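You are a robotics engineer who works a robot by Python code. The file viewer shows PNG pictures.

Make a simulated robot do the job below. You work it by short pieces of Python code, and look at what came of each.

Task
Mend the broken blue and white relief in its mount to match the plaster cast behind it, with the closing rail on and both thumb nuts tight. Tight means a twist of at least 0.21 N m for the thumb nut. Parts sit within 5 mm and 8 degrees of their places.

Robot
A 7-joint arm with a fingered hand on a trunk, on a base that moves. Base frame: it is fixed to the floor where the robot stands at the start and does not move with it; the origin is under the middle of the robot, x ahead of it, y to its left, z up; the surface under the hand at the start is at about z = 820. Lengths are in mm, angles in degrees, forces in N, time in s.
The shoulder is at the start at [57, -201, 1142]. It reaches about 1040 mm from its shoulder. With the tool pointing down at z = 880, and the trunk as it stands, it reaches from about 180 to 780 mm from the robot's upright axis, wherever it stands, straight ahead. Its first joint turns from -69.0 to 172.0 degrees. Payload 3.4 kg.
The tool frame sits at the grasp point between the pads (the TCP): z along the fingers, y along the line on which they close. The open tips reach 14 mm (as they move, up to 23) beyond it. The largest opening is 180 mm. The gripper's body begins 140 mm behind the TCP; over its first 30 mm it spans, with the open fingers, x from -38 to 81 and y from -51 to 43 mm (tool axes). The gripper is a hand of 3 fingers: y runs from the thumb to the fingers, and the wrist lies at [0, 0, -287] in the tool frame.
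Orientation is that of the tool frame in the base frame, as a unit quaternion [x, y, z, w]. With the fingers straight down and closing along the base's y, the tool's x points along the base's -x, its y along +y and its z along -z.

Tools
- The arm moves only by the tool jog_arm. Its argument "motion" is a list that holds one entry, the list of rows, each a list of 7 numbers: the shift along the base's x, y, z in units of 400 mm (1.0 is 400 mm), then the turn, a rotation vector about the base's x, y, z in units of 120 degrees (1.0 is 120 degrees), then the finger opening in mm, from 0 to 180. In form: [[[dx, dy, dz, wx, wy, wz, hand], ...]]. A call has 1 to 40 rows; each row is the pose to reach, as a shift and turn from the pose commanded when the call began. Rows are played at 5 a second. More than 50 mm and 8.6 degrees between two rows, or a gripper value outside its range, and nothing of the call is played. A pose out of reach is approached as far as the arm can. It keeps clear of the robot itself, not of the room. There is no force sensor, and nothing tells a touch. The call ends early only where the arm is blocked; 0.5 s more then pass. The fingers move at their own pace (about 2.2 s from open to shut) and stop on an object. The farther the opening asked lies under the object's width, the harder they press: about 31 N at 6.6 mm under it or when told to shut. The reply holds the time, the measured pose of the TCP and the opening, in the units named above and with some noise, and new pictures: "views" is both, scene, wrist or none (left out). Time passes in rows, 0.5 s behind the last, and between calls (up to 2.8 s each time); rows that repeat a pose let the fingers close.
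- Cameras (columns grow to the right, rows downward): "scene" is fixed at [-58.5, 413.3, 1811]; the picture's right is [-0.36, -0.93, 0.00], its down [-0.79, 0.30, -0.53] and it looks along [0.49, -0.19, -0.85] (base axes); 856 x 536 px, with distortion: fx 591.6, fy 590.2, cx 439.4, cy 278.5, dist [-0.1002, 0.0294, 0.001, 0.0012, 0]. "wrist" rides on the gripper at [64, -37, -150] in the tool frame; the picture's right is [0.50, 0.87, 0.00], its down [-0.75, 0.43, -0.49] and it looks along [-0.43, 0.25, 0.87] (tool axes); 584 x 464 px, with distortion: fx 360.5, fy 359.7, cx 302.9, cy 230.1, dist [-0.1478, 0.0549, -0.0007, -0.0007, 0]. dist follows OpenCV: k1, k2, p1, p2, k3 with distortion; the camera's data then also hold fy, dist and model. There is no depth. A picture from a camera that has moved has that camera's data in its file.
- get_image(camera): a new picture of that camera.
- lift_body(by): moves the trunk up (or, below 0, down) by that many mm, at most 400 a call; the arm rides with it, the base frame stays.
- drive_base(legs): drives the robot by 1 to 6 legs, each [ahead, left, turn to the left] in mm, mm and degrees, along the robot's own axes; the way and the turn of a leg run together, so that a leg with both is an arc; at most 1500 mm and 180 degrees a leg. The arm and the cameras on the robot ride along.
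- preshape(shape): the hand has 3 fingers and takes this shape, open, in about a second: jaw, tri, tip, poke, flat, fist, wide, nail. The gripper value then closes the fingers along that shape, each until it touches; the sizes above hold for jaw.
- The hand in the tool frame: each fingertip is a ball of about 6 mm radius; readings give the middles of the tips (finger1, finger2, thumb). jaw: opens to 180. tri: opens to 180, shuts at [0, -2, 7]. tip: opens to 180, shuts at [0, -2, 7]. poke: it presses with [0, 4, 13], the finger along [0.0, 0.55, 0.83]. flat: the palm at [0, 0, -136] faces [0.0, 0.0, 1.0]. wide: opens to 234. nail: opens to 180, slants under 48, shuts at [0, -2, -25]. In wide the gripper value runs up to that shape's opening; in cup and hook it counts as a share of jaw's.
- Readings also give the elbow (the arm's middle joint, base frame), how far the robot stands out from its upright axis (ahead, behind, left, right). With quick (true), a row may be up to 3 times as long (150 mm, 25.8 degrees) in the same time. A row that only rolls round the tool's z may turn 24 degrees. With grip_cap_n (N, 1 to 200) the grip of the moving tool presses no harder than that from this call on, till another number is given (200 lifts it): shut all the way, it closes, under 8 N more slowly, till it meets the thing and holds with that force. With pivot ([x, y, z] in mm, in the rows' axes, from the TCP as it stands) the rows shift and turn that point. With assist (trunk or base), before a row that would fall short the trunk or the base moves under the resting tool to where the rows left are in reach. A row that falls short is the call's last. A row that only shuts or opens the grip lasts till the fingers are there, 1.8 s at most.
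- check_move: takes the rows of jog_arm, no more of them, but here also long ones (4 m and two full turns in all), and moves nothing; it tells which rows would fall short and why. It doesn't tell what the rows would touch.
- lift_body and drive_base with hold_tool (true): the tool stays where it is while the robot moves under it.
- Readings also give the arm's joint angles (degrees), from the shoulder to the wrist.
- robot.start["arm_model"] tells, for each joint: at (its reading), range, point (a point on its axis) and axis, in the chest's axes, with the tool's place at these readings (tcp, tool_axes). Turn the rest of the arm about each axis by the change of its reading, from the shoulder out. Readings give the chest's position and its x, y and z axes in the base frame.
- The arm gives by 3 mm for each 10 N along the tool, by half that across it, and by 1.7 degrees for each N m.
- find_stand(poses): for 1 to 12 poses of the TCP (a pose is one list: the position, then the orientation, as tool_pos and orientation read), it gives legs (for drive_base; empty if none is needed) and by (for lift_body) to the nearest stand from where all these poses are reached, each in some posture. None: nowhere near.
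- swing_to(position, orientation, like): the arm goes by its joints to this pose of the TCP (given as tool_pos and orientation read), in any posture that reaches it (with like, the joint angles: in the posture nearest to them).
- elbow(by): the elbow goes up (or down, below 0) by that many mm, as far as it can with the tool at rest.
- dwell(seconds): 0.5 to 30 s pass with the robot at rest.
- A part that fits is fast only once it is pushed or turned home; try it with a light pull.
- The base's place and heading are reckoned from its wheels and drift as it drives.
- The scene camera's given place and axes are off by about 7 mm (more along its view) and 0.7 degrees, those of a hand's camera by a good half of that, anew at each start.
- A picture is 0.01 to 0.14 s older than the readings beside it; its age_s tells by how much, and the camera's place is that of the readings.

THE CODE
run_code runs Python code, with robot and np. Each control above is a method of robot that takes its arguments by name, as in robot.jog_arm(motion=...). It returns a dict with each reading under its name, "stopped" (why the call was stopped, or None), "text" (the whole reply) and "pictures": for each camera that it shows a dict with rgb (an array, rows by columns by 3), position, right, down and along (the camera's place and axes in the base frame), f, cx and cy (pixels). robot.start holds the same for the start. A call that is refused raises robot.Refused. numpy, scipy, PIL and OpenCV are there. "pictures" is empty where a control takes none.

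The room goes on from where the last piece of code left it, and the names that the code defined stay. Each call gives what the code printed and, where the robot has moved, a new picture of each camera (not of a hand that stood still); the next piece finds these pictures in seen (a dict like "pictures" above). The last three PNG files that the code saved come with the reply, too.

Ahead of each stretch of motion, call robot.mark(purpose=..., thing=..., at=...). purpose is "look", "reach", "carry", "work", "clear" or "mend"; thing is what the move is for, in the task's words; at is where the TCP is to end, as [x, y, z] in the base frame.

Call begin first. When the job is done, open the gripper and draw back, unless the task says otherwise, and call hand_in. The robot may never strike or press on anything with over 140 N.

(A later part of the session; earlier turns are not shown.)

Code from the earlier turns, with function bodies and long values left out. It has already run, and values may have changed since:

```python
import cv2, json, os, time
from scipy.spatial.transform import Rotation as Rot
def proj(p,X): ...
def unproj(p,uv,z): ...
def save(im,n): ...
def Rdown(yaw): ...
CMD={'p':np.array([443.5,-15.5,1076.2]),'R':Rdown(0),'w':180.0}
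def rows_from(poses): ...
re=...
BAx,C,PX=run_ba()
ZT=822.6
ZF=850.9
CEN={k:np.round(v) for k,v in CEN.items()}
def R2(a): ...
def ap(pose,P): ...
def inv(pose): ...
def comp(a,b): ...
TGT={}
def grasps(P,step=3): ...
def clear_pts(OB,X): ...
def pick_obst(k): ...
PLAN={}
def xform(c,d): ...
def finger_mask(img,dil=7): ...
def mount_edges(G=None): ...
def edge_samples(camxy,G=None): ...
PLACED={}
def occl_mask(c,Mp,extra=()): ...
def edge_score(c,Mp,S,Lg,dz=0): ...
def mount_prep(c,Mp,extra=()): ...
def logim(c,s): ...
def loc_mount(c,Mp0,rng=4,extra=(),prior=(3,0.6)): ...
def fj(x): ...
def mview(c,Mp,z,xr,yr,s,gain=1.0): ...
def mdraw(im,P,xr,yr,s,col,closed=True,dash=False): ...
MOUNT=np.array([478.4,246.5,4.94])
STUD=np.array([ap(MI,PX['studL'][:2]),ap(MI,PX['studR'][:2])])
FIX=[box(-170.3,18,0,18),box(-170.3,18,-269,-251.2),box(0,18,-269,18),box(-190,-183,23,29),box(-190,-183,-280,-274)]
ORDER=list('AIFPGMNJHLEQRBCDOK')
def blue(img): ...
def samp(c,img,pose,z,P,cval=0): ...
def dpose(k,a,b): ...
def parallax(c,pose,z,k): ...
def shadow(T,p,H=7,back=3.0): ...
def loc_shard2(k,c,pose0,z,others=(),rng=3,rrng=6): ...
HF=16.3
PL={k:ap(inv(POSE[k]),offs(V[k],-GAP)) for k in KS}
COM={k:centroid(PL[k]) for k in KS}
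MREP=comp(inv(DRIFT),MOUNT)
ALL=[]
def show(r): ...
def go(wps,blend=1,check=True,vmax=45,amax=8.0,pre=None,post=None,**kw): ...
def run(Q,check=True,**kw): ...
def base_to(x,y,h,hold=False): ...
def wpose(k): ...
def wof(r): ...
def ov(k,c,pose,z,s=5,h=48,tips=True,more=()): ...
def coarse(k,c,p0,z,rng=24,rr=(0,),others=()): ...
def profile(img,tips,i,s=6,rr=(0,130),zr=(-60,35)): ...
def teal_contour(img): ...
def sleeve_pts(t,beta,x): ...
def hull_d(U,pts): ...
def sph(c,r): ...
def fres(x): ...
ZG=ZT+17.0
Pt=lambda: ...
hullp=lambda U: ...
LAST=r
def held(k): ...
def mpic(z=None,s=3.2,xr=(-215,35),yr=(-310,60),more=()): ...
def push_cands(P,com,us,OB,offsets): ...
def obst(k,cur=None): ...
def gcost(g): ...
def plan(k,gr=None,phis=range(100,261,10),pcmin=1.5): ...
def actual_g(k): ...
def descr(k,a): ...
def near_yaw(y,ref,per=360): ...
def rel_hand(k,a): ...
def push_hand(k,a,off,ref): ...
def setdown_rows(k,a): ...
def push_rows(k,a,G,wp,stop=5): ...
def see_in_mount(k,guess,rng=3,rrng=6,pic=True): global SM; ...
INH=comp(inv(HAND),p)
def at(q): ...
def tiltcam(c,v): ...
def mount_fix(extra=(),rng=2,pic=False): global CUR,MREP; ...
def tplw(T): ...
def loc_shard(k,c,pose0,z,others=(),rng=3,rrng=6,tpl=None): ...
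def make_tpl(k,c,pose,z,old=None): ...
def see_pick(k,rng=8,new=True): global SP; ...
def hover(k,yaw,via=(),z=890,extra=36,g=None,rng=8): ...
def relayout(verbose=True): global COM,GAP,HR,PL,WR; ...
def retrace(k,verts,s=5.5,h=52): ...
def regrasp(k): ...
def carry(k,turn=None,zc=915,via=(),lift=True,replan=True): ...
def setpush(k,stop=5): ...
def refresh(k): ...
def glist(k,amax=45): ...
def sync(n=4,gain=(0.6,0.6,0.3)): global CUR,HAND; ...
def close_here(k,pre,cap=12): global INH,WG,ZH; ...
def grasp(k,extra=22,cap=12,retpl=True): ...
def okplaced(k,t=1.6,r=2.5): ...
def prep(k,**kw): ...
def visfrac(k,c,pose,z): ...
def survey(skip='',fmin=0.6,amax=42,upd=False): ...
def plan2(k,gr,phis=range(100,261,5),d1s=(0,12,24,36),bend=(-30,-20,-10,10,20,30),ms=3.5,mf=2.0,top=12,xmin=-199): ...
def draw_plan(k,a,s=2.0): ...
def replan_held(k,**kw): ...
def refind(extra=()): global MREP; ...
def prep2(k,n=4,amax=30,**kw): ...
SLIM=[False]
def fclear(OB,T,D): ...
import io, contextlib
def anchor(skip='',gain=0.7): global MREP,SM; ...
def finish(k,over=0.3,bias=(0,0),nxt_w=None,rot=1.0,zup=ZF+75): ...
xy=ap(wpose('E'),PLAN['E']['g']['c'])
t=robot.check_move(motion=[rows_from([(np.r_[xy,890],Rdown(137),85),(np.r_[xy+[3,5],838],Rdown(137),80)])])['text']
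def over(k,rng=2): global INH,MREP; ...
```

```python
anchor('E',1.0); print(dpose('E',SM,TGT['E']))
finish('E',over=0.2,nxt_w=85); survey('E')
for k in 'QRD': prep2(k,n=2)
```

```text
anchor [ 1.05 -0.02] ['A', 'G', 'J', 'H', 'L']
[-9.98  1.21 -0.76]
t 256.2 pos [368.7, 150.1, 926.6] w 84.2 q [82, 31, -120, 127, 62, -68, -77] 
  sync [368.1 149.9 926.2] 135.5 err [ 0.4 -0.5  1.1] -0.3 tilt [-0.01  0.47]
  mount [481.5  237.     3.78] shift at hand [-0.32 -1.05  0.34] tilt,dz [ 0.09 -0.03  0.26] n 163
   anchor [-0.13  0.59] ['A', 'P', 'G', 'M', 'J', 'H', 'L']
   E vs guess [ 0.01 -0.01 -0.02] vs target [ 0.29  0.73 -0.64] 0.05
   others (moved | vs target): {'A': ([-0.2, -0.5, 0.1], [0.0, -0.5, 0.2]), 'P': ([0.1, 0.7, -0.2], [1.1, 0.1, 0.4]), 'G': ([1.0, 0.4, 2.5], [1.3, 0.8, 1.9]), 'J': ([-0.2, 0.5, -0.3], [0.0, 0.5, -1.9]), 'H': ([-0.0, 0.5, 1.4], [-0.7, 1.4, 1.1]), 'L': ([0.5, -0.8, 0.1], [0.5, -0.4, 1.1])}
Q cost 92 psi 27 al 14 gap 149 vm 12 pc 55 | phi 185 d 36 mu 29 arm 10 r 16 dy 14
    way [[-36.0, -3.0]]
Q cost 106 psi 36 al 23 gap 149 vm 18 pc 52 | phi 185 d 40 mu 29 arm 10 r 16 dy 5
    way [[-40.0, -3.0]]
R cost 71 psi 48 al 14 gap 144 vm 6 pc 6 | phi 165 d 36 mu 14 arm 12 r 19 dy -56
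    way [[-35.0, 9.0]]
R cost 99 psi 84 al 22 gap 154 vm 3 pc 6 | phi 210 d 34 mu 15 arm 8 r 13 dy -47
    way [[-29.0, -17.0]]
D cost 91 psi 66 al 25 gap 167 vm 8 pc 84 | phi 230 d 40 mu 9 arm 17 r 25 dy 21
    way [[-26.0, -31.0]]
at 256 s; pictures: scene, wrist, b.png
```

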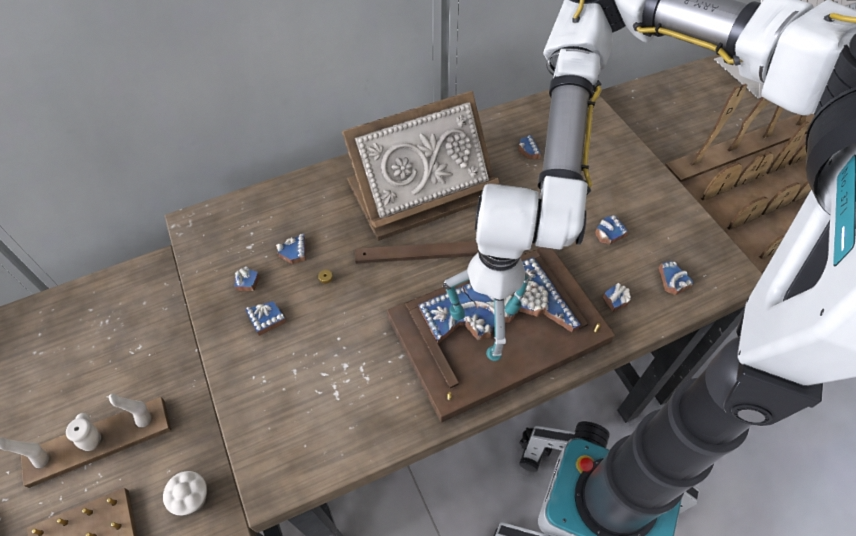

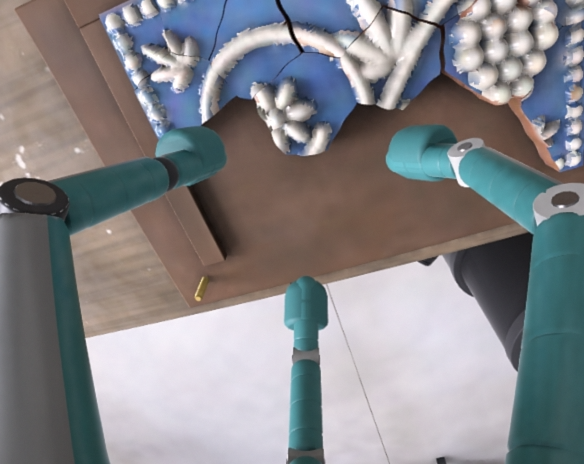

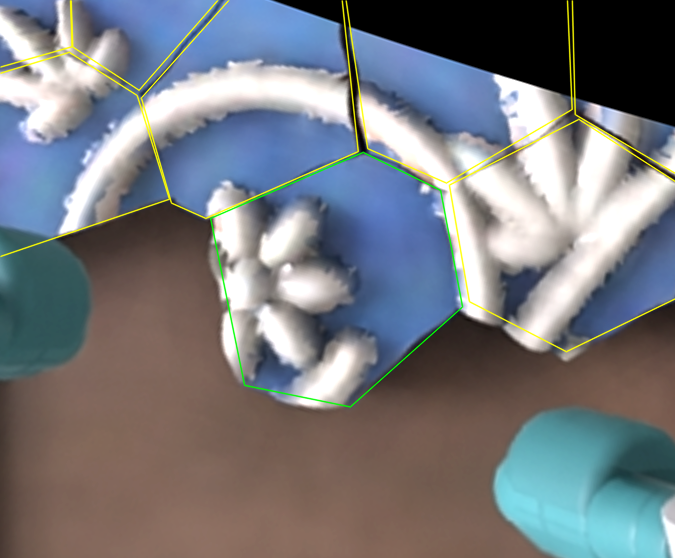

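```python
b=np.array(LAST['robot x, y, heading']); print(b,LAST['chest position'],LAST['trunk travel left (down, up)'])
for ang in (15,-15,-40,-60):
    row=[]
    for d in (220,240,260,280,700,715,730,745):
        rel=np.array([16,-201.])+R2(ang)[:,0]*d; mid=np.array([16,-201.])+R2(ang)[:,0]*430
        z=839 if d>500 else 868; poses=[(np.r_[ap(b,mid),925],Rdown(b[2]+20+ang),60),(np.r_[ap(b,rel),z+58],Rdown(b[2]+20+ang),60),(np.r_[ap(b,rel),z],Rdown(b[2]+20+ang),60)]
        t=robot.check_move(motion=[rows_from(poses)])['text']; m=re.search(r'row (\d)[^(]*\(.*short by ([\d.]+)',t); row.append((d,'ok' if t.startswith('every') else (m.group(1),m.group(2))))
    print(ang,row)
```

```text
[ 76.3 -89.   44.8] [78.6, -90.4, 1425.1] [-532.0, 10.0]
15 [(220, ('2', '22.0')), (240, 'ok'), (260, 'ok'), (280, 'ok'), (700, ('3', '14.0')), (715, ('3', '51.0')), (730, ('2', '14.0')), (745, ('2', '30.0'))]
-15 [(220, ('2', '23.0')), (240, ('2', '24.0')), (260, 'ok'), (280, 'ok'), (700, ('3', '9.0')), (715, ('3', '49.0')), (730, ('2', '13.0')), (745, ('2', '27.0'))]
-40 [(220, ('3', '5.0')), (240, 'ok'), (260, 'ok'), (280, 'ok'), (700, ('3', '14.0')), (715, ('3', '49.0')), (730, ('2', '13.0')), (745, ('2', '29.0'))]
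-60 [(220, 'ok'), (240, 'ok'), (260, 'ok'), (280, 'ok'), (700, ('3', '16.0')), (715, ('3', '49.0')), (730, ('2', '14.0')), (745, ('2', '29.0'))]
at 256 s; pictures: scene, wrist
```

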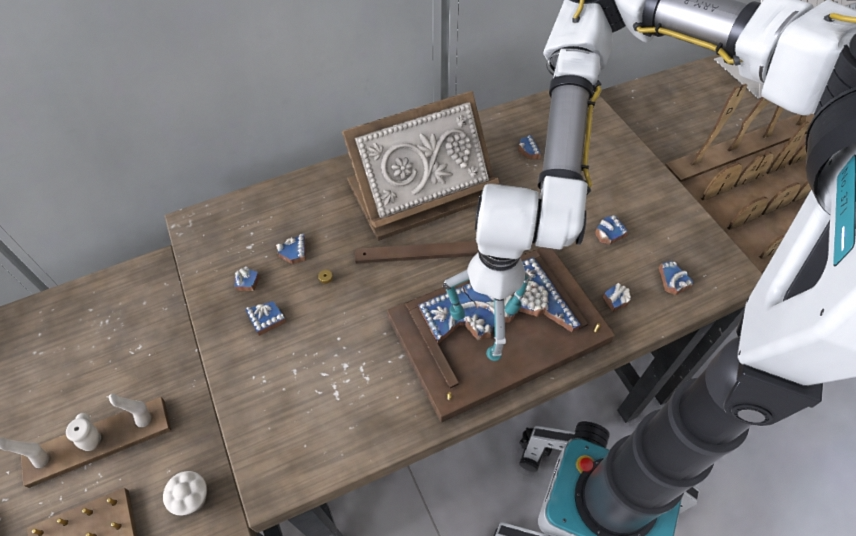

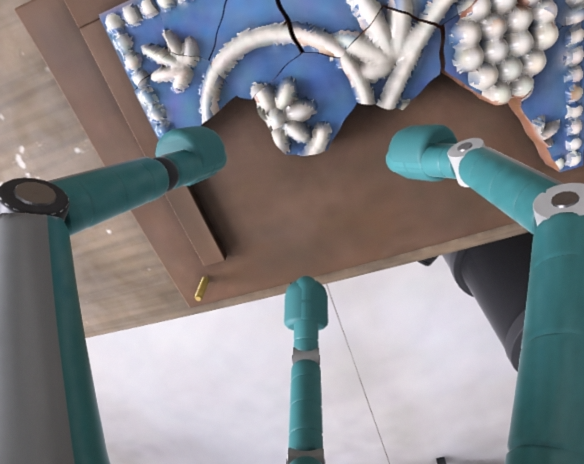

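```python
r=robot.get_image(camera='scene'); save(r['pictures']['scene']['rgb'],'s.png')
```

```text
at 256 s; pictures: s.png
```

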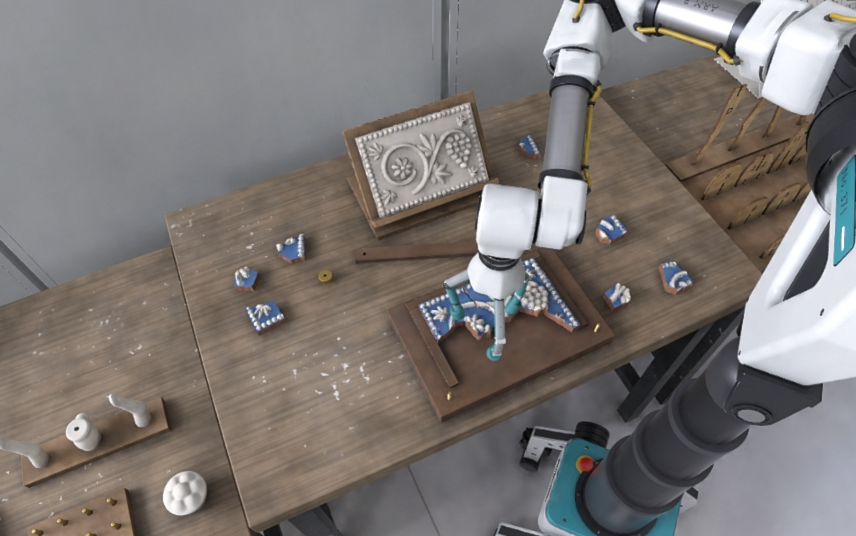

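```python
def layout(s=3.0,more=()):
    im=np.full((int(260*s),int(380*s),3),240,np.uint8); f=lambda X:np.round((np.array([25,60])-np.asarray(X))[...,::-1]*s).astype(np.int32)
    for o in FIX: cv2.fillPoly(im,[f(o)],(150,120,90))
    for k in ORDER:
        P=ap(PLACED.get(k,TGT[k]),PL[k]); cv2.fillPoly(im,[f(P)],(150,170,220) if k in PLACED else (220,220,190)); cv2.polylines(im,[f(P)],True,(0,0,0),1); cv2.putText(im,k,tuple(f(ap(TGT[k],COM[k]))),0,0.8,(0,0,0),2)
    for st in STUD: cv2.circle(im,tuple(f(st)),int(3*s),(200,160,0),-1)
    return im
save(layout(),'a.png')
for k in 'QRD': descr(k,PLAN[k]); print(np.round(PLAN[k]['way']))
save(np.hstack([draw_plan(k,PLAN[k],1.5) for k in 'QRD']),'b.png')
print(LAST['text'])
print({k:dpose(k,p,TGT[k]).round(1).tolist() for k,p in PLACED.items()})
```

```text
Q cost 92 psi 27 al 14 gap 149 vm 12 pc 55 | phi 185 d 36 mu 29 arm 10 r 16 dy 14
[[-36.  -3.]]
R cost 71 psi 48 al 14 gap 144 vm 6 pc 6 | phi 165 d 36 mu 14 arm 12 r 19 dy -56
[[-35.   9.]]
D cost 91 psi 66 al 25 gap 167 vm 8 pc 84 | phi 230 d 40 mu 9 arm 17 r 25 dy 21
[[-26. -31.]]
time_s: 256.2
tool_pos: [368.7, 150.1, 926.6]
orientation: [0.925, -0.38, -0.002, -0.003]
width: 84.2
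shape: jaw
fingertips: [[42.2, 24.5, 6.7], [-42.6, 24.4, 7.0], [0.6, -49.6, 6.6]]
joint angles: [81.6, 30.7, -119.7, 127.2, 61.6, -68.5, -76.7]
elbow: [590.3, -102.4, 1359.0]
joints allow a turn about the tool's z of: [280.0, -110.0]
trunk travel left (down, up): [-532.0, 10.0]
robot x, y, heading: [76.3, -89.0, 44.8]
stands out: [464.0, 280.0, 266.0, 457.0]
chest position: [78.6, -90.4, 1425.1]
chest axes: [[0.7113, 0.7029, -0.0025], [-0.7029, 0.7113, 0.0032], [0.004, -0.0005, 1.0]]
{'A': [0.2, 0.1, 0.1], 'I': [0.2, -0.9, -0.3], 'F': [0.5, 1.1, 0.8], 'P': [1.0, -0.6, 0.6], 'G': [0.3, 0.4, -0.6], 'M': [0.4, 0.8, 0.3], 'N': [0.4, 0.9, 1.9], 'J': [0.3, 0.1, -1.6], 'H': [-0.7, 0.8, -0.4], 'L': [0.0, 0.4, 1.0], 'E': [0.3, 0.7, -0.6]}
at 256 s; pictures: a.png, b.png
```

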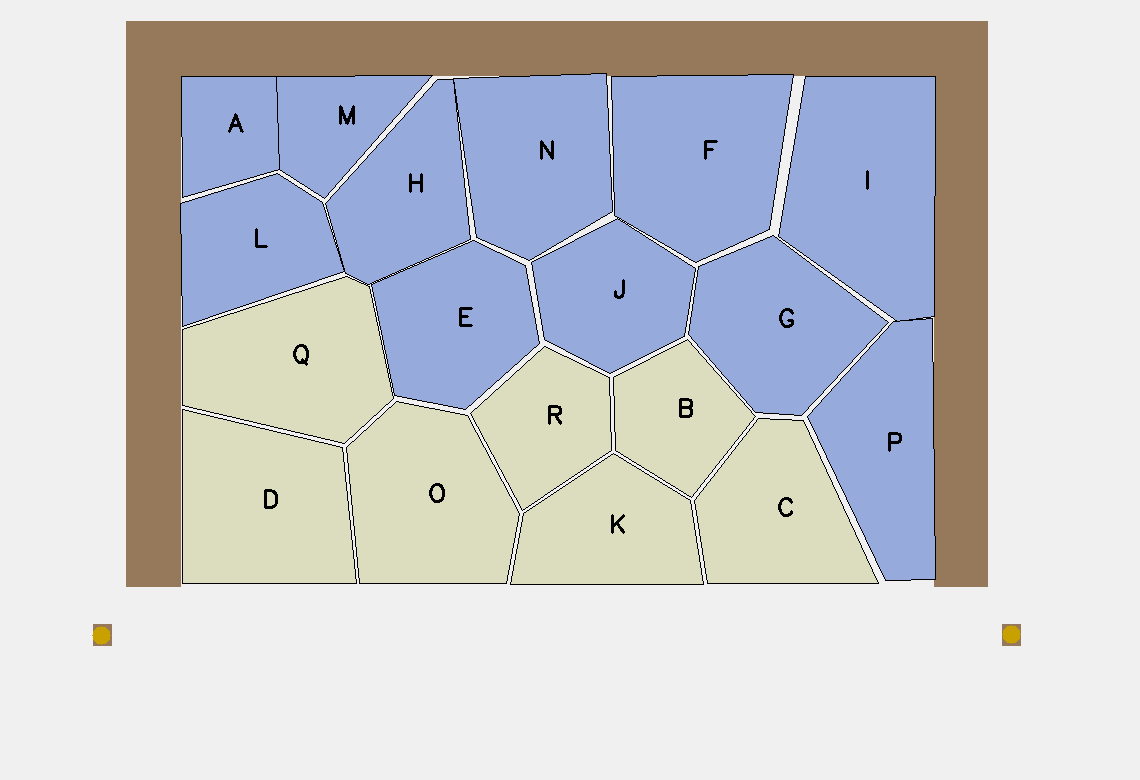

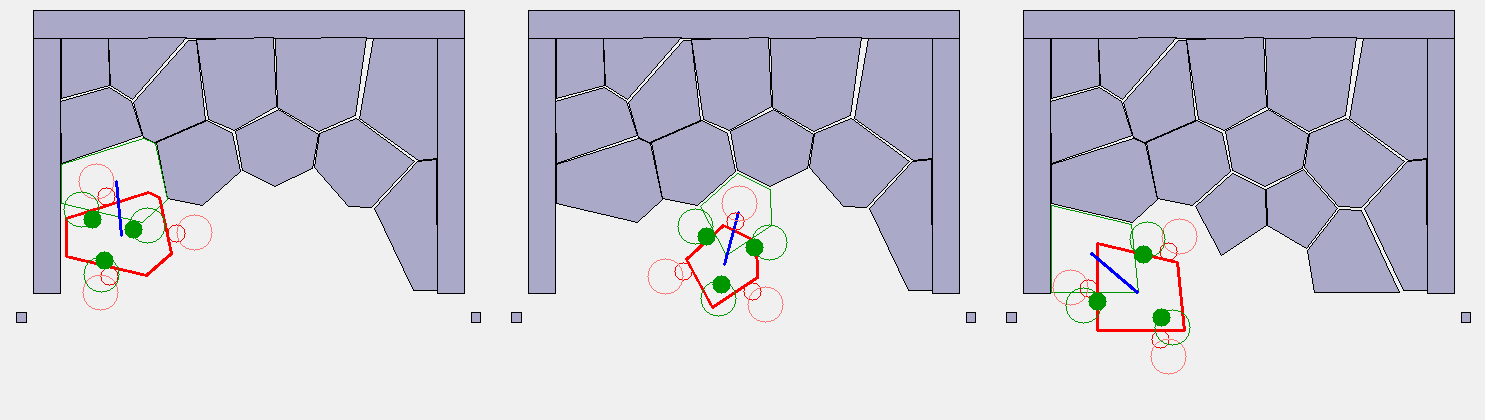

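```python
print([ (j.get('range')) for j in robot.start['arm_model']['joints']] if 'joints' in robot.start['arm_model'] else robot.start['arm_model'])
b0=np.array(LAST['robot x, y, heading']); sh=ap(b0,np.array([16,-201.]))
def chk(poses):
    rows=rows_from([(np.array(q[:3],float),Rdown(q[3]),80) for q in poses]); return robot.check_move(motion=[rows])['text']
for z in (868,900,930):
  for dirn in (45,0,-20):
    res=[]
    for r_ in (230,250,270,290,310):
        e=R2(dirn)[:,0]; t=chk([np.r_[sh+e*400,z,100],np.r_[sh+e*r_,z,100]]); res.append(t.startswith('every'))
    print(z,dirn,res)
```

```text
{'at': [104.31, 25.23, -59.23, 120.07, 114.33, -115.12, 12.08], 'range': [[-66.0, 170.0], [-23.0, 147.0], [-147.0, 147.0], [2.0, 144.0], [-164.0, 164.0], [-115.0, 115.0], [-172.0, 172.0]], 'point': [[15.7, -122.7, 0.6], [15.7, -197.6, 0.8], [116.7, -246.8, 27.1], [359.9, -336.5, 107.3], [360.3, -234.9, 167.6], [366.0, -6.7, 270.6], [373.2, -7.0, 216.1]], 'axis': [[-0.0004, -1.0, 0.0029], [0.2507, -0.0029, -0.9681], [0.8756, -0.4259, 0.228], [-0.4267, -0.4604, 0.7785], [-0.2426, 0.8875, 0.3919], [0.9697, 0.2094, 0.1261], [0.13, -0.005, -0.9915]], 'slides': [False, False, False, False, False, False, False], 'tcp': [403.4, -8.1, -14.2], 'tool_axes': [[-0.9915, -0.0002, -0.13], [0.0005, 1.0, -0.005], [0.13, -0.005, -0.9915]]}
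868 45 [True, True, True, True, True]
868 0 [True, True, True, True, True]
868 -20 [True, True, True, True, True]
900 45 [True, True, True, True, True]
900 0 [True, True, True, True, True]
900 -20 [True, True, True, True, True]
930 45 [False, True, True, True, True]
930 0 [True, True, True, True, True]
930 -20 [True, True, True, True, True]
at 256 s; pictures: scene, wrist
```

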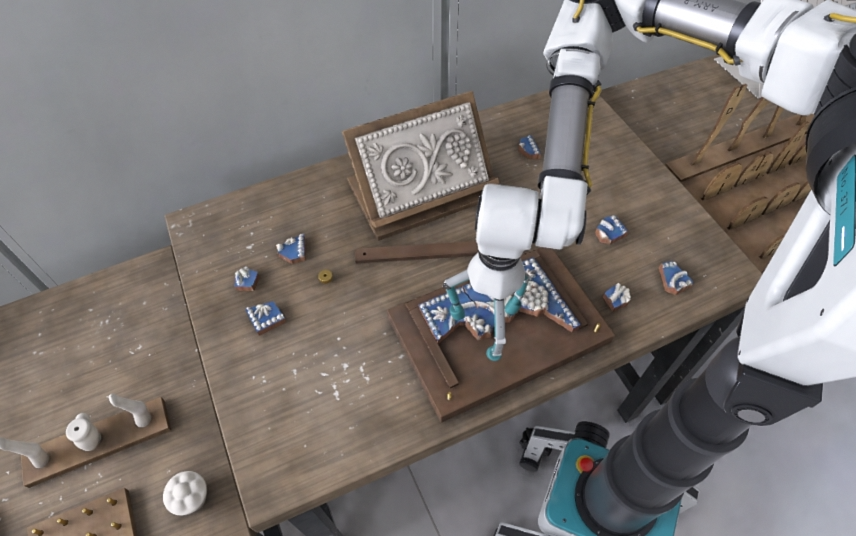

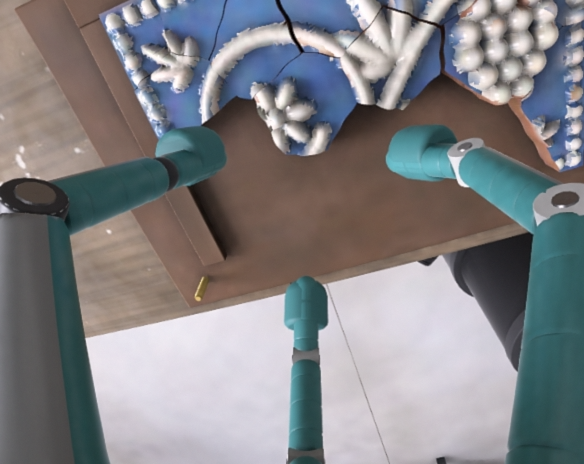

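```python
def chk_from(bW,poses):
    b0=np.array(LAST['robot x, y, heading']); T=comp(b0,inv(np.array(bW,float))); Q=[]
    for q in poses: p=comp(T,np.array([q[0],q[1],q[3]],float)); Q.append(np.r_[p[:2],q[2],p[2]])
    # split so that rows stay under 180 deg each
    return chk(Q)
def pickW(k,psi=None):
    g=PLAN[k]['g'] if k in PLAN and psi is None else None
    return CEN[k]+(g['c'] if g else 0)
for h in (15,30,45):
    shA=np.array([62,292.]); bA=np.r_[shA-R2(h)@[16,-201],h]; print('heading',h,bA.round())
    for k in 'QRBCDO':
        p=pickW(k); t1=chk_from(bA,[[380,150,926,h+60],[*p,890,h+30],[*p,839,h+30]]); print('  ',k,np.linalg.norm(p-shA).round(),t1[:150])
    for p in ([290,155],[275,130],[317,192],[280,30]):
        t1=chk_from(bA,[[380,150,926,h+60],[*p,915,h+30],[*p,865,h+30]]); print('  ',p,np.linalg.norm(p-shA).round(),t1[:150])
```

```text
heading 15 [ -5. 482.  15.]
   Q 636.0 every row is in reach
fingertips at the last pose, as now bent (base frame): [[736.0, -587.0, 832.0], [758.0, -506.0, 832.0], [818.0, -566.0, 832.0]]
   R 529.0 every row is in reach
fingertips at the last pose, as now bent (base frame): [[680.0, -466.0, 832.0], [701.0, -384.0, 832.0], [761.0, -444.0, 832.0]]
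   B 663.0 every row is in reach
fingertips at the last pose, as now bent (base frame): [[603.0, 268.0, 832.0], [625.0, 350.0, 832.0], [685.0, 290.0, 832.0]]
   C 665.0 every row is in reach
fingertips at the last pose, as now bent (base frame): [[687.0, 193.0, 832.0], [709.0, 274.0, 832.0], [769.0, 214.0, 832.0]]
   D 565.0 every row is in reach
fingertips at the last pose, as now bent (base frame): [[528.0, 202.0, 832.0], [550.0, 283.0, 832.0], [610.0, 223.0, 832.0]]
   O 683.0 every row is in reach
fingertips at the last pose, as now bent (base frame): [[847.0, -457.0, 832.0], [869.0, -376.0, 832.0], [928.0, -435.0, 832.0]]
   [290, 155] 266.0 every row is in reach
fingertips at the last pose, as now bent (base frame): [[461.0, -260.0, 858.0], [483.0, -178.0, 858.0], [542.0, -238.0, 858.0]]
   [275, 130] 268.0 every row is in reach
fingertips at the last pose, as now bent (base frame): [[460.0, -289.0, 858.0], [482.0, -208.0, 858.0], [542.0, -267.0, 858.0]]
   [317, 192] 274.0 every row is in reach
fingertips at the last pose, as now bent (base frame): [[466.0, -214.0, 858.0], [488.0, -133.0, 858.0], [547.0, -193.0, 858.0]]
   [280, 30] 341.0 every row is in reach
fingertips at the last pose, as now bent (base frame): [[514.0, -373.0, 858.0], [536.0, -292.0, 858.0], [596.0, -351.0, 858.0]]
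heading 30 [-52. 458.  30.]
   Q 636.0 every row is in reach
fingertips at the last pose, as now bent (base frame): [[632.0, -716.0, 832.0], [653.0, -635.0, 832.0], [713.0, -694.0, 832.0]]
   R 529.0 every row is in reach
fingertips at the last pose, as now bent (base frame): [[608.0, -584.0, 832.0], [630.0, -503.0, 832.0], [690.0, -562.0, 832.0]]
   B 663.0 every row is in reach
fingertips at the last pose, as now bent (base frame): [[725.0, 145.0, 832.0], [747.0, 226.0, 832.0], [806.0, 166.0, 832.0]]
   C 665.0 every row is in reach
fingertips at the last pose, as now bent (base frame): [[786.0, 50.0, 832.0], [808.0, 131.0, 832.0], [868.0, 72.0, 832.0]]
   D 565.0 every row is in reach
fingertips at the last pose, as now bent (base frame): [[635.0, 100.0, 832.0], [657.0, 181.0, 832.0], [716.0, 121.0, 832.0]]
   O 683.0 every row is in reach
fingertips at the last pose, as now bent (base frame): [[772.0, -619.0, 832.0], [794.0, -537.0, 832.0], [854.0, -597.0, 832.0]]
   [290, 155] 266.0 every row is in reach
fingertips at the last pose, as now bent (base frame): [[450.0, -328.0, 858.0], [472.0, -247.0, 858.0], [532.0, -307.0, 858.0]]
   [275, 130] 268.0 every row is in reach
fingertips at the last pose, as now bent (base frame): [[442.0, -356.0, 858.0], [464.0, -275.0, 858.0], [524.0, -335.0, 858.0]]
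   [317, 192] 274.0 every row is in reach
fingertips at the last pose, as now bent (base frame): [[467.0, -286.0, 858.0], [489.0, -204.0, 858.0], [548.0, -264.0, 858.0]]
   [280, 30] 341.0 every row is in reach
fingertips at the last pose, as now bent (base frame): [[473.0, -452.0, 858.0], [494.0, -370.0, 858.0], [554.0, -430.0, 858.0]]
heading 45 [-91. 423.  45.]
   Q 636.0 would fall short: row 2, 3 (row 2: joint 1, 7 at its end (1 is at the shoulder); short by 96.0 mm and 6.0 degrees; another posture of the arm reaches 
   R 529.0 every row is in reach
fingertips at the last pose, as now bent (base frame): [[509.0, -680.0, 832.0], [531.0, -598.0, 832.0], [590.0, -658.0, 832.0]]
   B 663.0 every row is in reach
fingertips at the last pose, as now bent (base frame): [[810.0, -6.0, 832.0], [832.0, 75.0, 832.0], [891.0, 16.0, 832.0]]
   C 665.0 every row is in reach
fingertips at the last pose, as now bent (base frame): [[845.0, -113.0, 832.0], [867.0, -32.0, 832.0], [926.0, -92.0, 832.0]]
   D 565.0 every row is in reach
fingertips at the last pose, as now bent (base frame): [[711.0, -26.0, 832.0], [733.0, 55.0, 832.0], [793.0, -4.0, 832.0]]
   O 683.0 would fall short: row 2, 3 (row 2: joint 1, 7 at its end (1 is at the shoulder); short by 27.0 mm and 2.0 degrees; another posture of the arm reaches 
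   [290, 155] 266.0 every row is in reach
fingertips at the last pose, as now bent (base frame): [[422.0, -392.0, 858.0], [444.0, -311.0, 858.0], [504.0, -370.0, 858.0]]
   [275, 130] 268.0 every row is in reach
fingertips at the last pose, as now bent (base frame): [[407.0, -417.0, 858.0], [429.0, -336.0, 858.0], [489.0, -395.0, 858.0]]
   [317, 192] 274.0 every row is in reach
fingertips at the last pose, as now bent (base frame): [[450.0, -355.0, 858.0], [471.0, -274.0, 858.0], [531.0, -333.0, 858.0]]
   [280, 30] 341.0 every row is in reach
fingertips at the last pose, as now bent (base frame): [[412.0, -517.0, 858.0], [434.0, -436.0, 858.0], [493.0, -495.0, 858.0]]
at 256 s; pictures: scene, wrist
```

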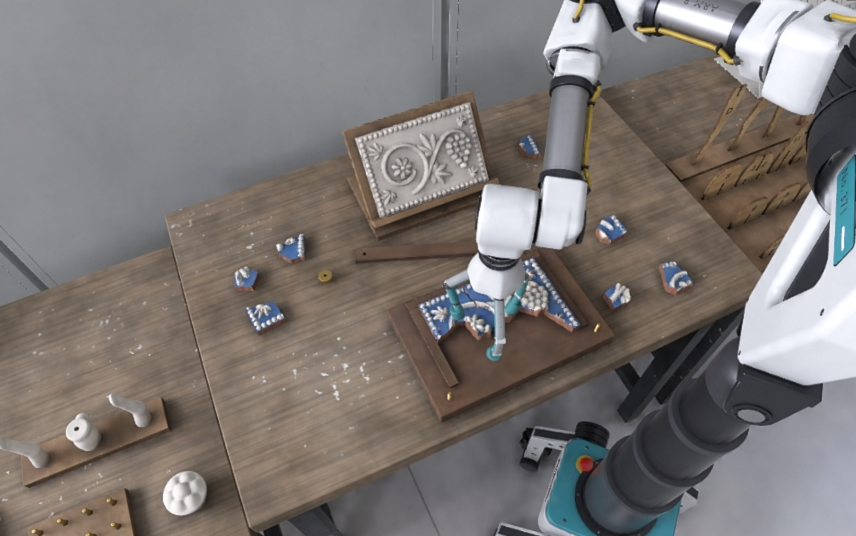

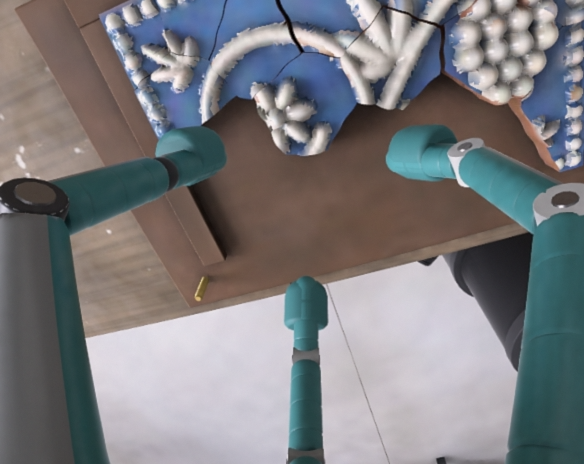

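```python
def foot(b,z=0):
    P=np.array([[265,265],[265,-265],[-280,-265],[-280,265]],float); P=np.vstack([np.linspace(P[i],P[(i+1)%4],12) for i in range(4)]); return np.c_[ap(np.array(b,float),P),np.full(len(P),z)]
bA=np.r_[np.array([62,292.])-R2(22)@[16,-201],22]; print(bA)
sc=[]
for i,c in enumerate(ALL):
    X=foot(bA,60); d=X-c['position']; ok=d@c['along']>0.6*np.linalg.norm(d,axis=1); uv=proj(c,X); ok&=(uv[:,0]>0)&(uv[:,0]<584)&(uv[:,1]>0)&(uv[:,1]<464)
    # hidden by table?
    t=(ZT-c['position'][2])/d[:,2]; H=c['position']+d*t[:,None]; ok&=H[:,0]<240
    sc.append((ok[[0,1,2,44,45,46,47]].sum(),ok.sum(),i))
sc.sort(reverse=True); print(sc[:8],len(ALL))
ims=[]
for _,_,i in sc[:4]:
    c=ALL[i]; im=c['rgb'].copy(); X=foot(bA,60); d=X-c['position']; ok=d@c['along']>0.6*np.linalg.norm(d,axis=1)
    for u in proj(c,X[ok]): cv2.circle(im,tuple(np.round(u).astype(int)),2,(255,0,0),-1)
    ims.append(im); print(i,c['position'].round())
save(np.vstack([np.hstack(ims[:2]),np.hstack(ims[2:])]),'a.png')
im=seen['scene']['rgb'].copy()
for z,col in ((0,(255,0,0)),(250,(255,255,0))):
  for u in proj(C['S'],foot(bA,z)):
    if np.abs(u).max()<2000: cv2.circle(im,tuple(np.round(u).astype(int)),2,col,-1)
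save(im,'b.png')
for px in ((245,535),(120,535),(0,535)): print(px,unproj(C['S'],np.array(px,float),ZT).round())
```

```text
[-28.13086695 472.37024927  22.        ]
[(np.int64(7), np.int64(15), 48), (np.int64(7), np.int64(14), 49), (np.int64(0), np.int64(19), 11), (np.int64(0), np.int64(19), 10), (np.int64(0), np.int64(16), 29), (np.int64(0), np.int64(10), 27), (np.int64(0), np.int64(10), 26), (np.int64(0), np.int64(6), 31)] 63
48 [ 254.  333. 1040.]
49 [253. 332. 989.]
11 [197. 537. 989.]
10 [ 200.  533. 1042.]
(245, 535) [199. 642. 823.]
(120, 535) [267. 837. 823.]
(0, 535) [ 333. 1031.  823.]
at 256 s; pictures: a.png, b.png
```

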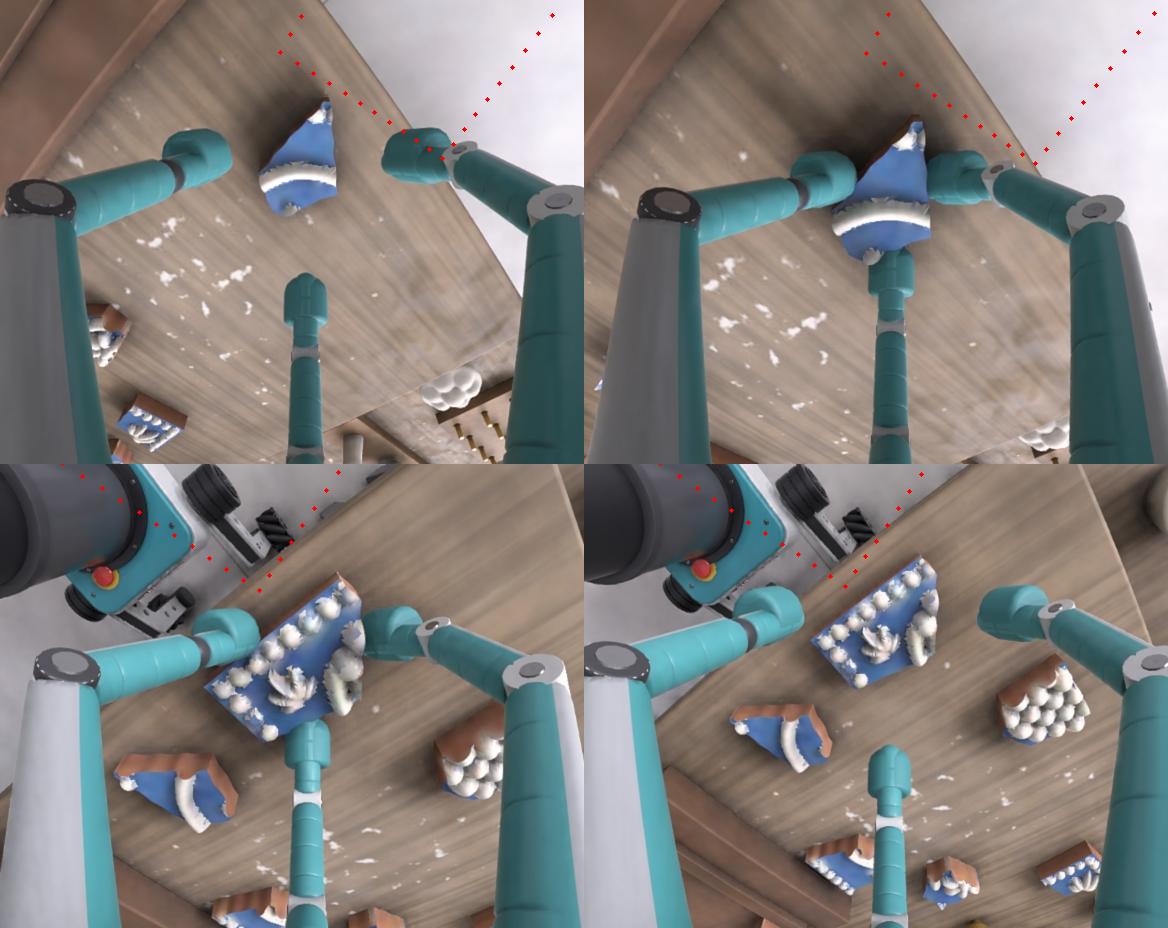

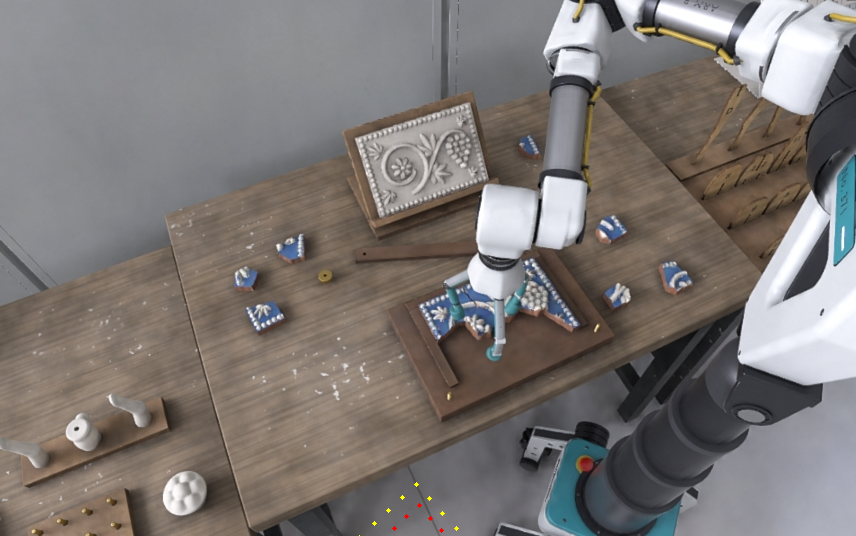

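```python
TWR=comp(MREP,inv(MOUNT)); bR=comp(TWR,bA); print(bR)
b0=np.array(LAST['robot x, y, heading']); dh=bR[2]-b0[2]; v=R2(-(b0[2]+dh/2))@(bR[:2]-b0[:2])/np.sinc(dh/360)
Q=[]
for f in np.linspace(0.1,1,10):
    b=np.r_[b0[:2]+R2(b0[2]+dh*f/2)@v*f*np.sinc(dh*f/360),b0[2]+dh*f]; p=comp(comp(b0,inv(b)),np.r_[CMD['p'][:2],CMD['yaw']]); Q.append(np.r_[p[:2],CMD['p'][2],p[2]]); print(b.round(),np.linalg.norm(p[:2]-sh).round())
T=comp(b0,inv(bR)); tf=lambda x,y,z,yaw:(lambda p:np.r_[p[:2],z,p[2]])(comp(T,np.array([x,y,yaw],float)))
pq=ap(wpose('Q'),PLAN['Q']['g']['c'])
print(chk(Q+[tf(*pq,890,26),tf(*pq,839,26),tf(370,-50,915,70),tf(325,190,915,126),tf(325,190,868,126),tf(305,200,865,141),tf(350,200,865,141)]))
SLIM[0]=True; old=PLAN['Q']; out=prep2('Q',3); SLIM[0]=False
save(np.hstack([draw_plan('Q',a,1.5) for a in out]),'b.png')
```

```text
[-20.51404833 473.672599    20.83770631]
[ 56. -35.  42.] 362.0
[38. 19. 40.] 333.0
[23. 75. 38.] 307.0
[  9. 131.  35.] 288.0
[ -2. 187.  33.] 276.0
[-10. 244.  30.] 272.0
[-16. 301.  28.] 276.0
[-20. 359.  26.] 289.0
[-22. 416.  23.] 308.0
[-21. 474.  21.] 334.0
every row is in reach
fingertips at the last pose, as now bent (base frame): [[560.0, -222.0, 858.0], [479.0, -200.0, 858.0], [538.0, -141.0, 858.0]]
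Q cost 66 psi 27 al 14 gap 149 vm 12 pc 55 | phi 185 d 34 mu 14 arm 16 r 25 dy 28
    way [[-34.0, -3.0]]
Q cost 78 psi 36 al 23 gap 149 vm 18 pc 52 | phi 185 d 34 mu 14 arm 16 r 25 dy 19
    way [[-34.0, -3.0]]
Q cost 84 psi 18 al 23 gap 149 vm 6 pc 60 | phi 185 d 34 mu 14 arm 16 r 25 dy 37
    way [[-34.0, -3.0]]
at 256 s; pictures: scene, wrist, b.png
```

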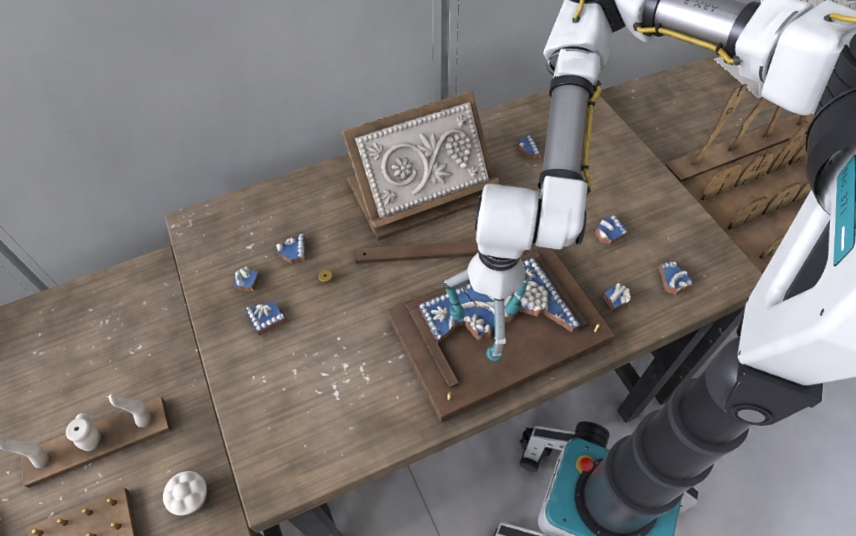

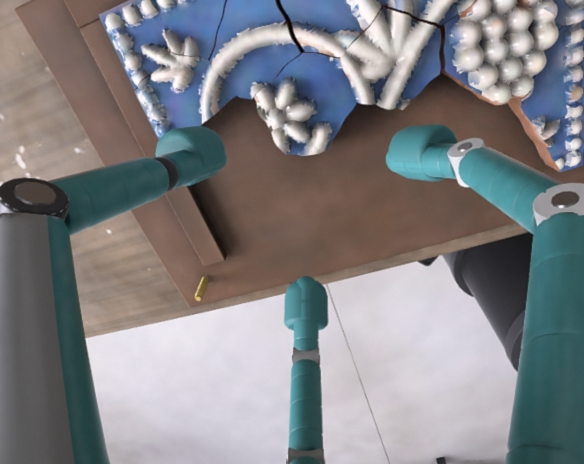

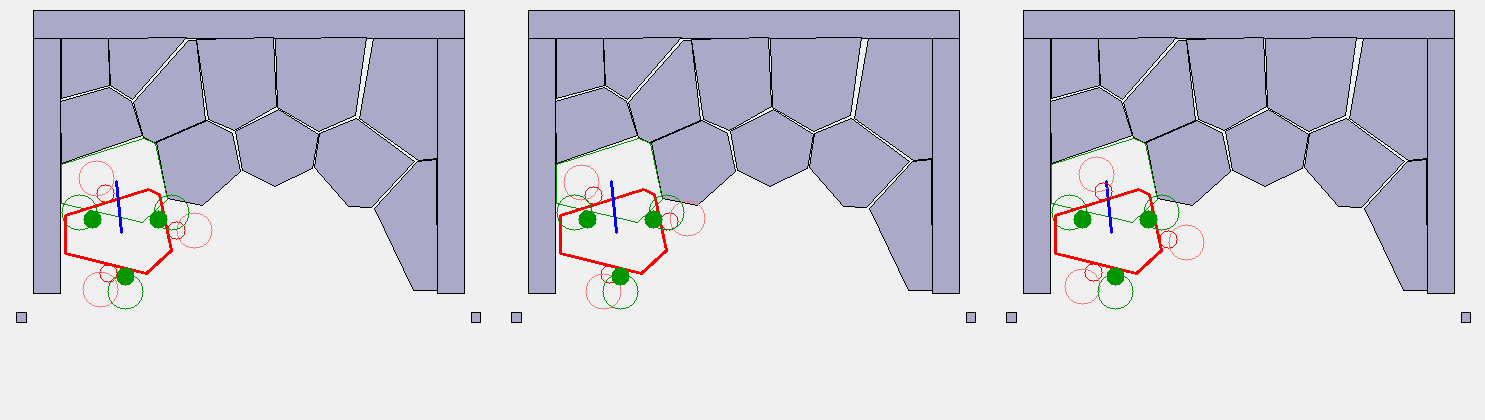

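```python
robot.mark(purpose='reach',thing='shard of the relief',at=at(np.r_[pq,ZG]))
r=base_to(*bR,hold=True); print(r['text'])
sync(); im=refind(); anchor('',1.0); survey(); save(im,'a.png')
```

```text
t 268.3 pos [369.9, 161.8, 927.5] w 84.5 q [93, 101, -136, 137, 55, -62, -160] 
base [-23.8, 484.2, 20.9] [334.0, 280.0, 266.0, 669.0]
time_s: 268.3
tool_pos: [369.9, 161.8, 927.5]
orientation: [0.926, -0.378, -0.001, 0.0]
width: 84.5
shape: jaw
fingertips: [[42.2, 24.5, 6.7], [-42.5, 24.6, 6.9], [0.6, -49.6, 6.6]]
joint angles: [92.9, 101.4, -136.4, 136.6, 54.8, -62.4, -160.1]
elbow: [158.8, -71.8, 1398.5]
trunk travel left (down, up): [-531.0, 11.0]
robot x, y, heading: [-23.8, 484.2, 20.9]
stands out: [334.0, 280.0, 266.0, 669.0]
chest position: [-19.1, 477.3, 1423.4]
chest axes: [[0.9339, 0.3576, -0.0004], [-0.3576, 0.9338, 0.0059], [0.0025, -0.0053, 1.0]]
  sync [369.3 161.5 926.6] 135.55 err [ 2.1 11.7  1.2] 0.1 tilt [-0.06  0.07]
  coarse [ 0.06  4.   10.    0.  ] 5199
  mount [484.5  248.58   4.14] shift at hand [0.06 0.25 0.04] tilt,dz [ 0.12 -0.02 -0.01] n 165
   anchor [0.04 0.59] ['A', 'P', 'G', 'J', 'H', 'L', 'E']
   others (moved | vs target): {'A': ([-0.1, -0.5, 0.2], [0.1, -0.4, 0.2]), 'P': ([0.0, 0.3, -0.0], [1.0, -0.3, 0.5]), 'G': ([0.8, -0.1, 2.8], [1.1, 0.3, 2.2]), 'J': ([-0.4, 0.3, -0.4], [-0.1, 0.4, -2.0]), 'H': ([-0.0, 0.6, 2.0], [-0.7, 1.5, 1.6]), 'L': ([0.4, -0.8, 0.2], [0.4, -0.5, 1.2]), 'E': ([-0.1, -0.3, -0.0], [0.2, 0.5, -0.7])}
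at 268 s; pictures: scene, wrist, a.png
```

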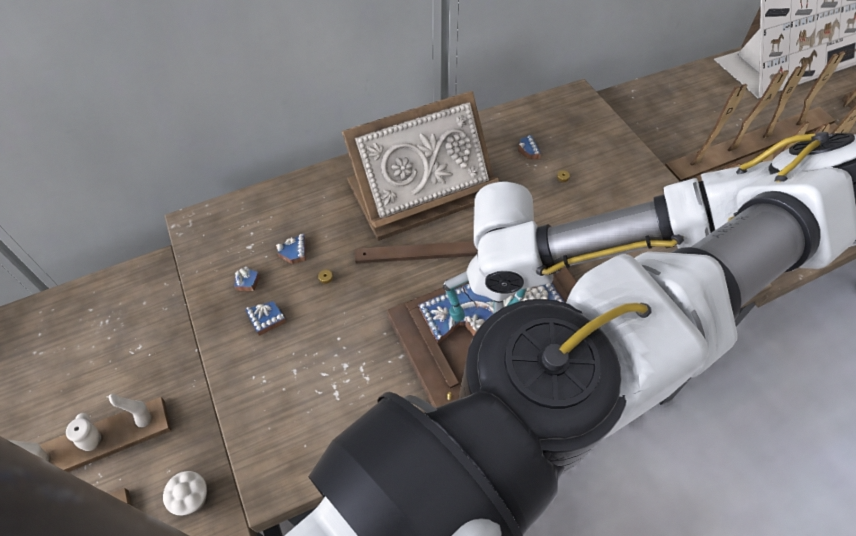

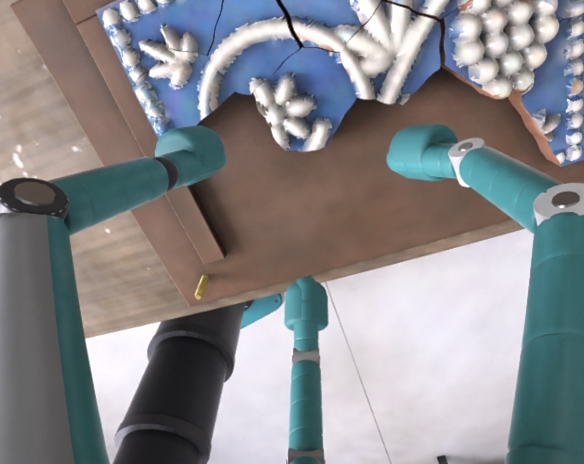

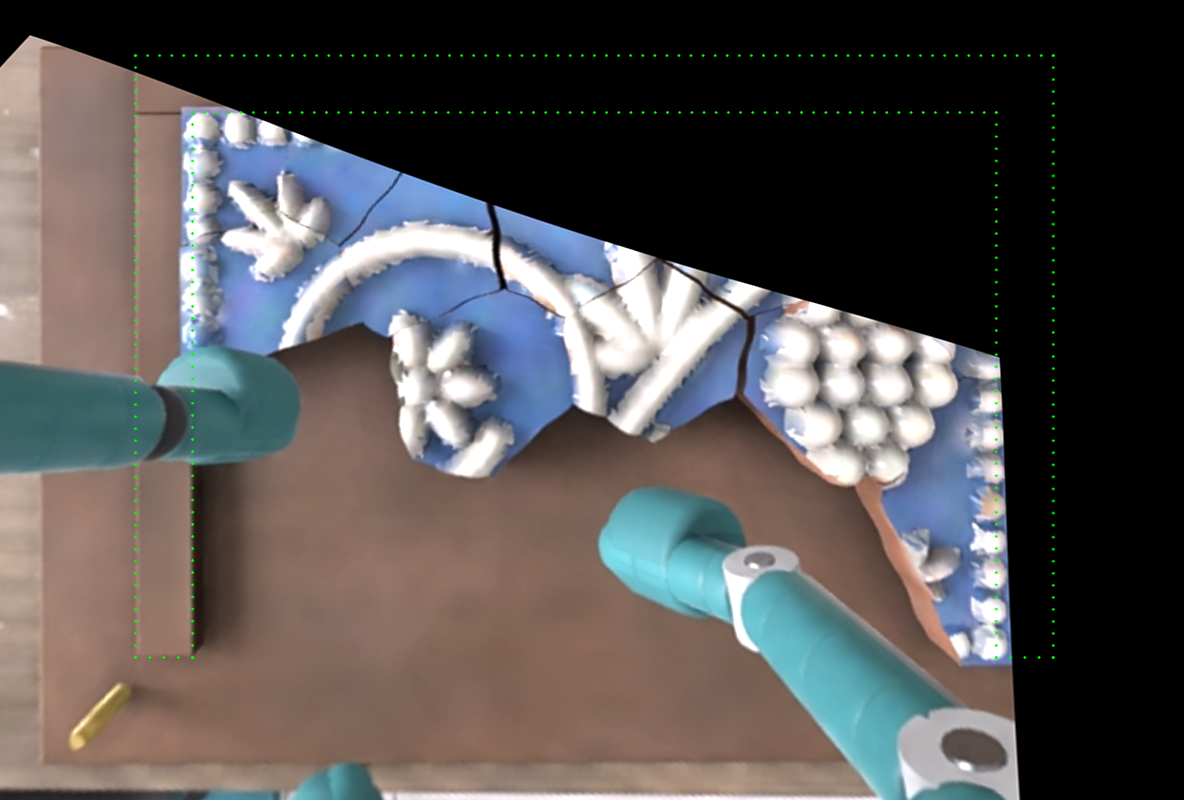

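```python
SLIM[0]=True
print(PLAN['Q']['g']['psi'])
hover('Q',PLAN['Q']['g']['psi']-120,rng=16)
```

```text
27.0
Traceback (most recent call last):
  File "code100", line 4, in <module>
    hover('Q',PLAN['Q']['g']['psi']-120,rng=16)
    ~~~~~^^^^^^^^^^^^^^^^^^^^^^^^^^^^^^^^^^^^^^
  File "code46", line 13, in hover
    go(wps+[(np.r_[xy,z],yaw+p[2],w)])
    ~~^^^^^^^^^^^^^^^^^^^^^^^^^^^^^^^^
  File "code31", line 16, in go
    return run(Q,check,**kw)
  File "code31", line 20, in run
    if not t.startswith('every'): raise RuntimeError(t)
                                  ^^^^^^^^^^^^^^^^^^^^^
RuntimeError: would fall short: row 24 (row 24: joint 7 at its end (1 is at the shoulder); short by 11.0 mm and 226.0 degrees; another posture of the arm reaches the last pose; with assist the robot looks for a place from which the rows are in reach)
fingertips at the last pose, as now bent (base frame): [[392.0, -222.0, 884.0], [388.0, -305.0, 884.0], [317.0, -259.0, 884.0]]
at 268 s; pictures: scene, wrist
```

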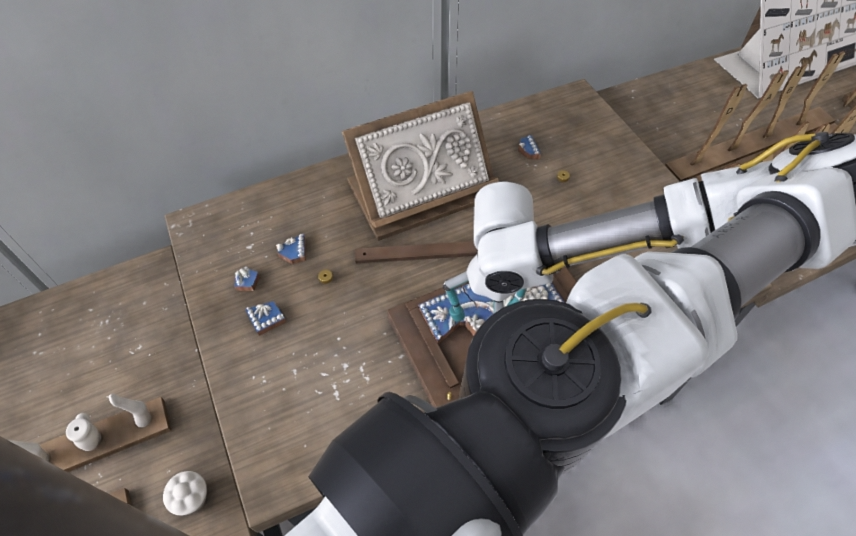

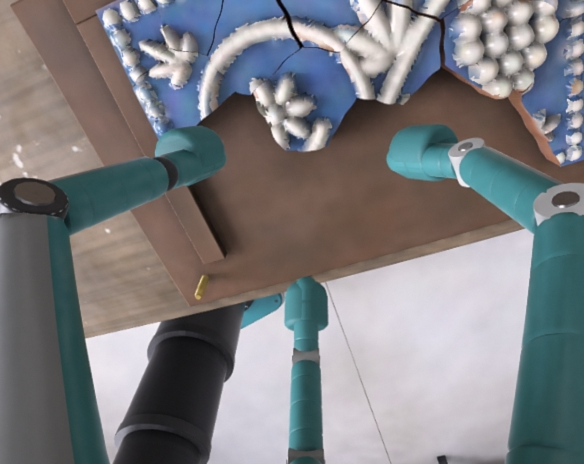

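```python
def rows_from(poses):
    out=[]; prev=np.zeros(3)
    for p,R,w in poses:
        rv=np.degrees(Rot.from_matrix(R@CMD['R'].T).as_rotvec()); n=np.linalg.norm(rv)
        if n>1e-6: rv=min([rv*(1+360*j/n) for j in (-1,0,1)],key=lambda v:np.linalg.norm(v-prev))
        prev=rv; out.append([float(x) for x in (p-CMD['p'])/400]+[float(x) for x in rv/120]+[float(w)])
    return out
hover('Q',PLAN['Q']['g']['psi']-120,rng=16)
```

```text
t 275.6 pos [365.9, -263.5, 892.4] w 84.5 q [93, 109, -129, 75, 99, -55, -12] 
  sync [ 365.  -262.6  890.5] -93.95 err [-0.2 -1.1  1.8] -0.3 tilt [-0.02  0.03]
  shard off by [ 0.07 -0.24  0.19] 0.07
at 276 s; pictures: scene, wrist, a.png
```

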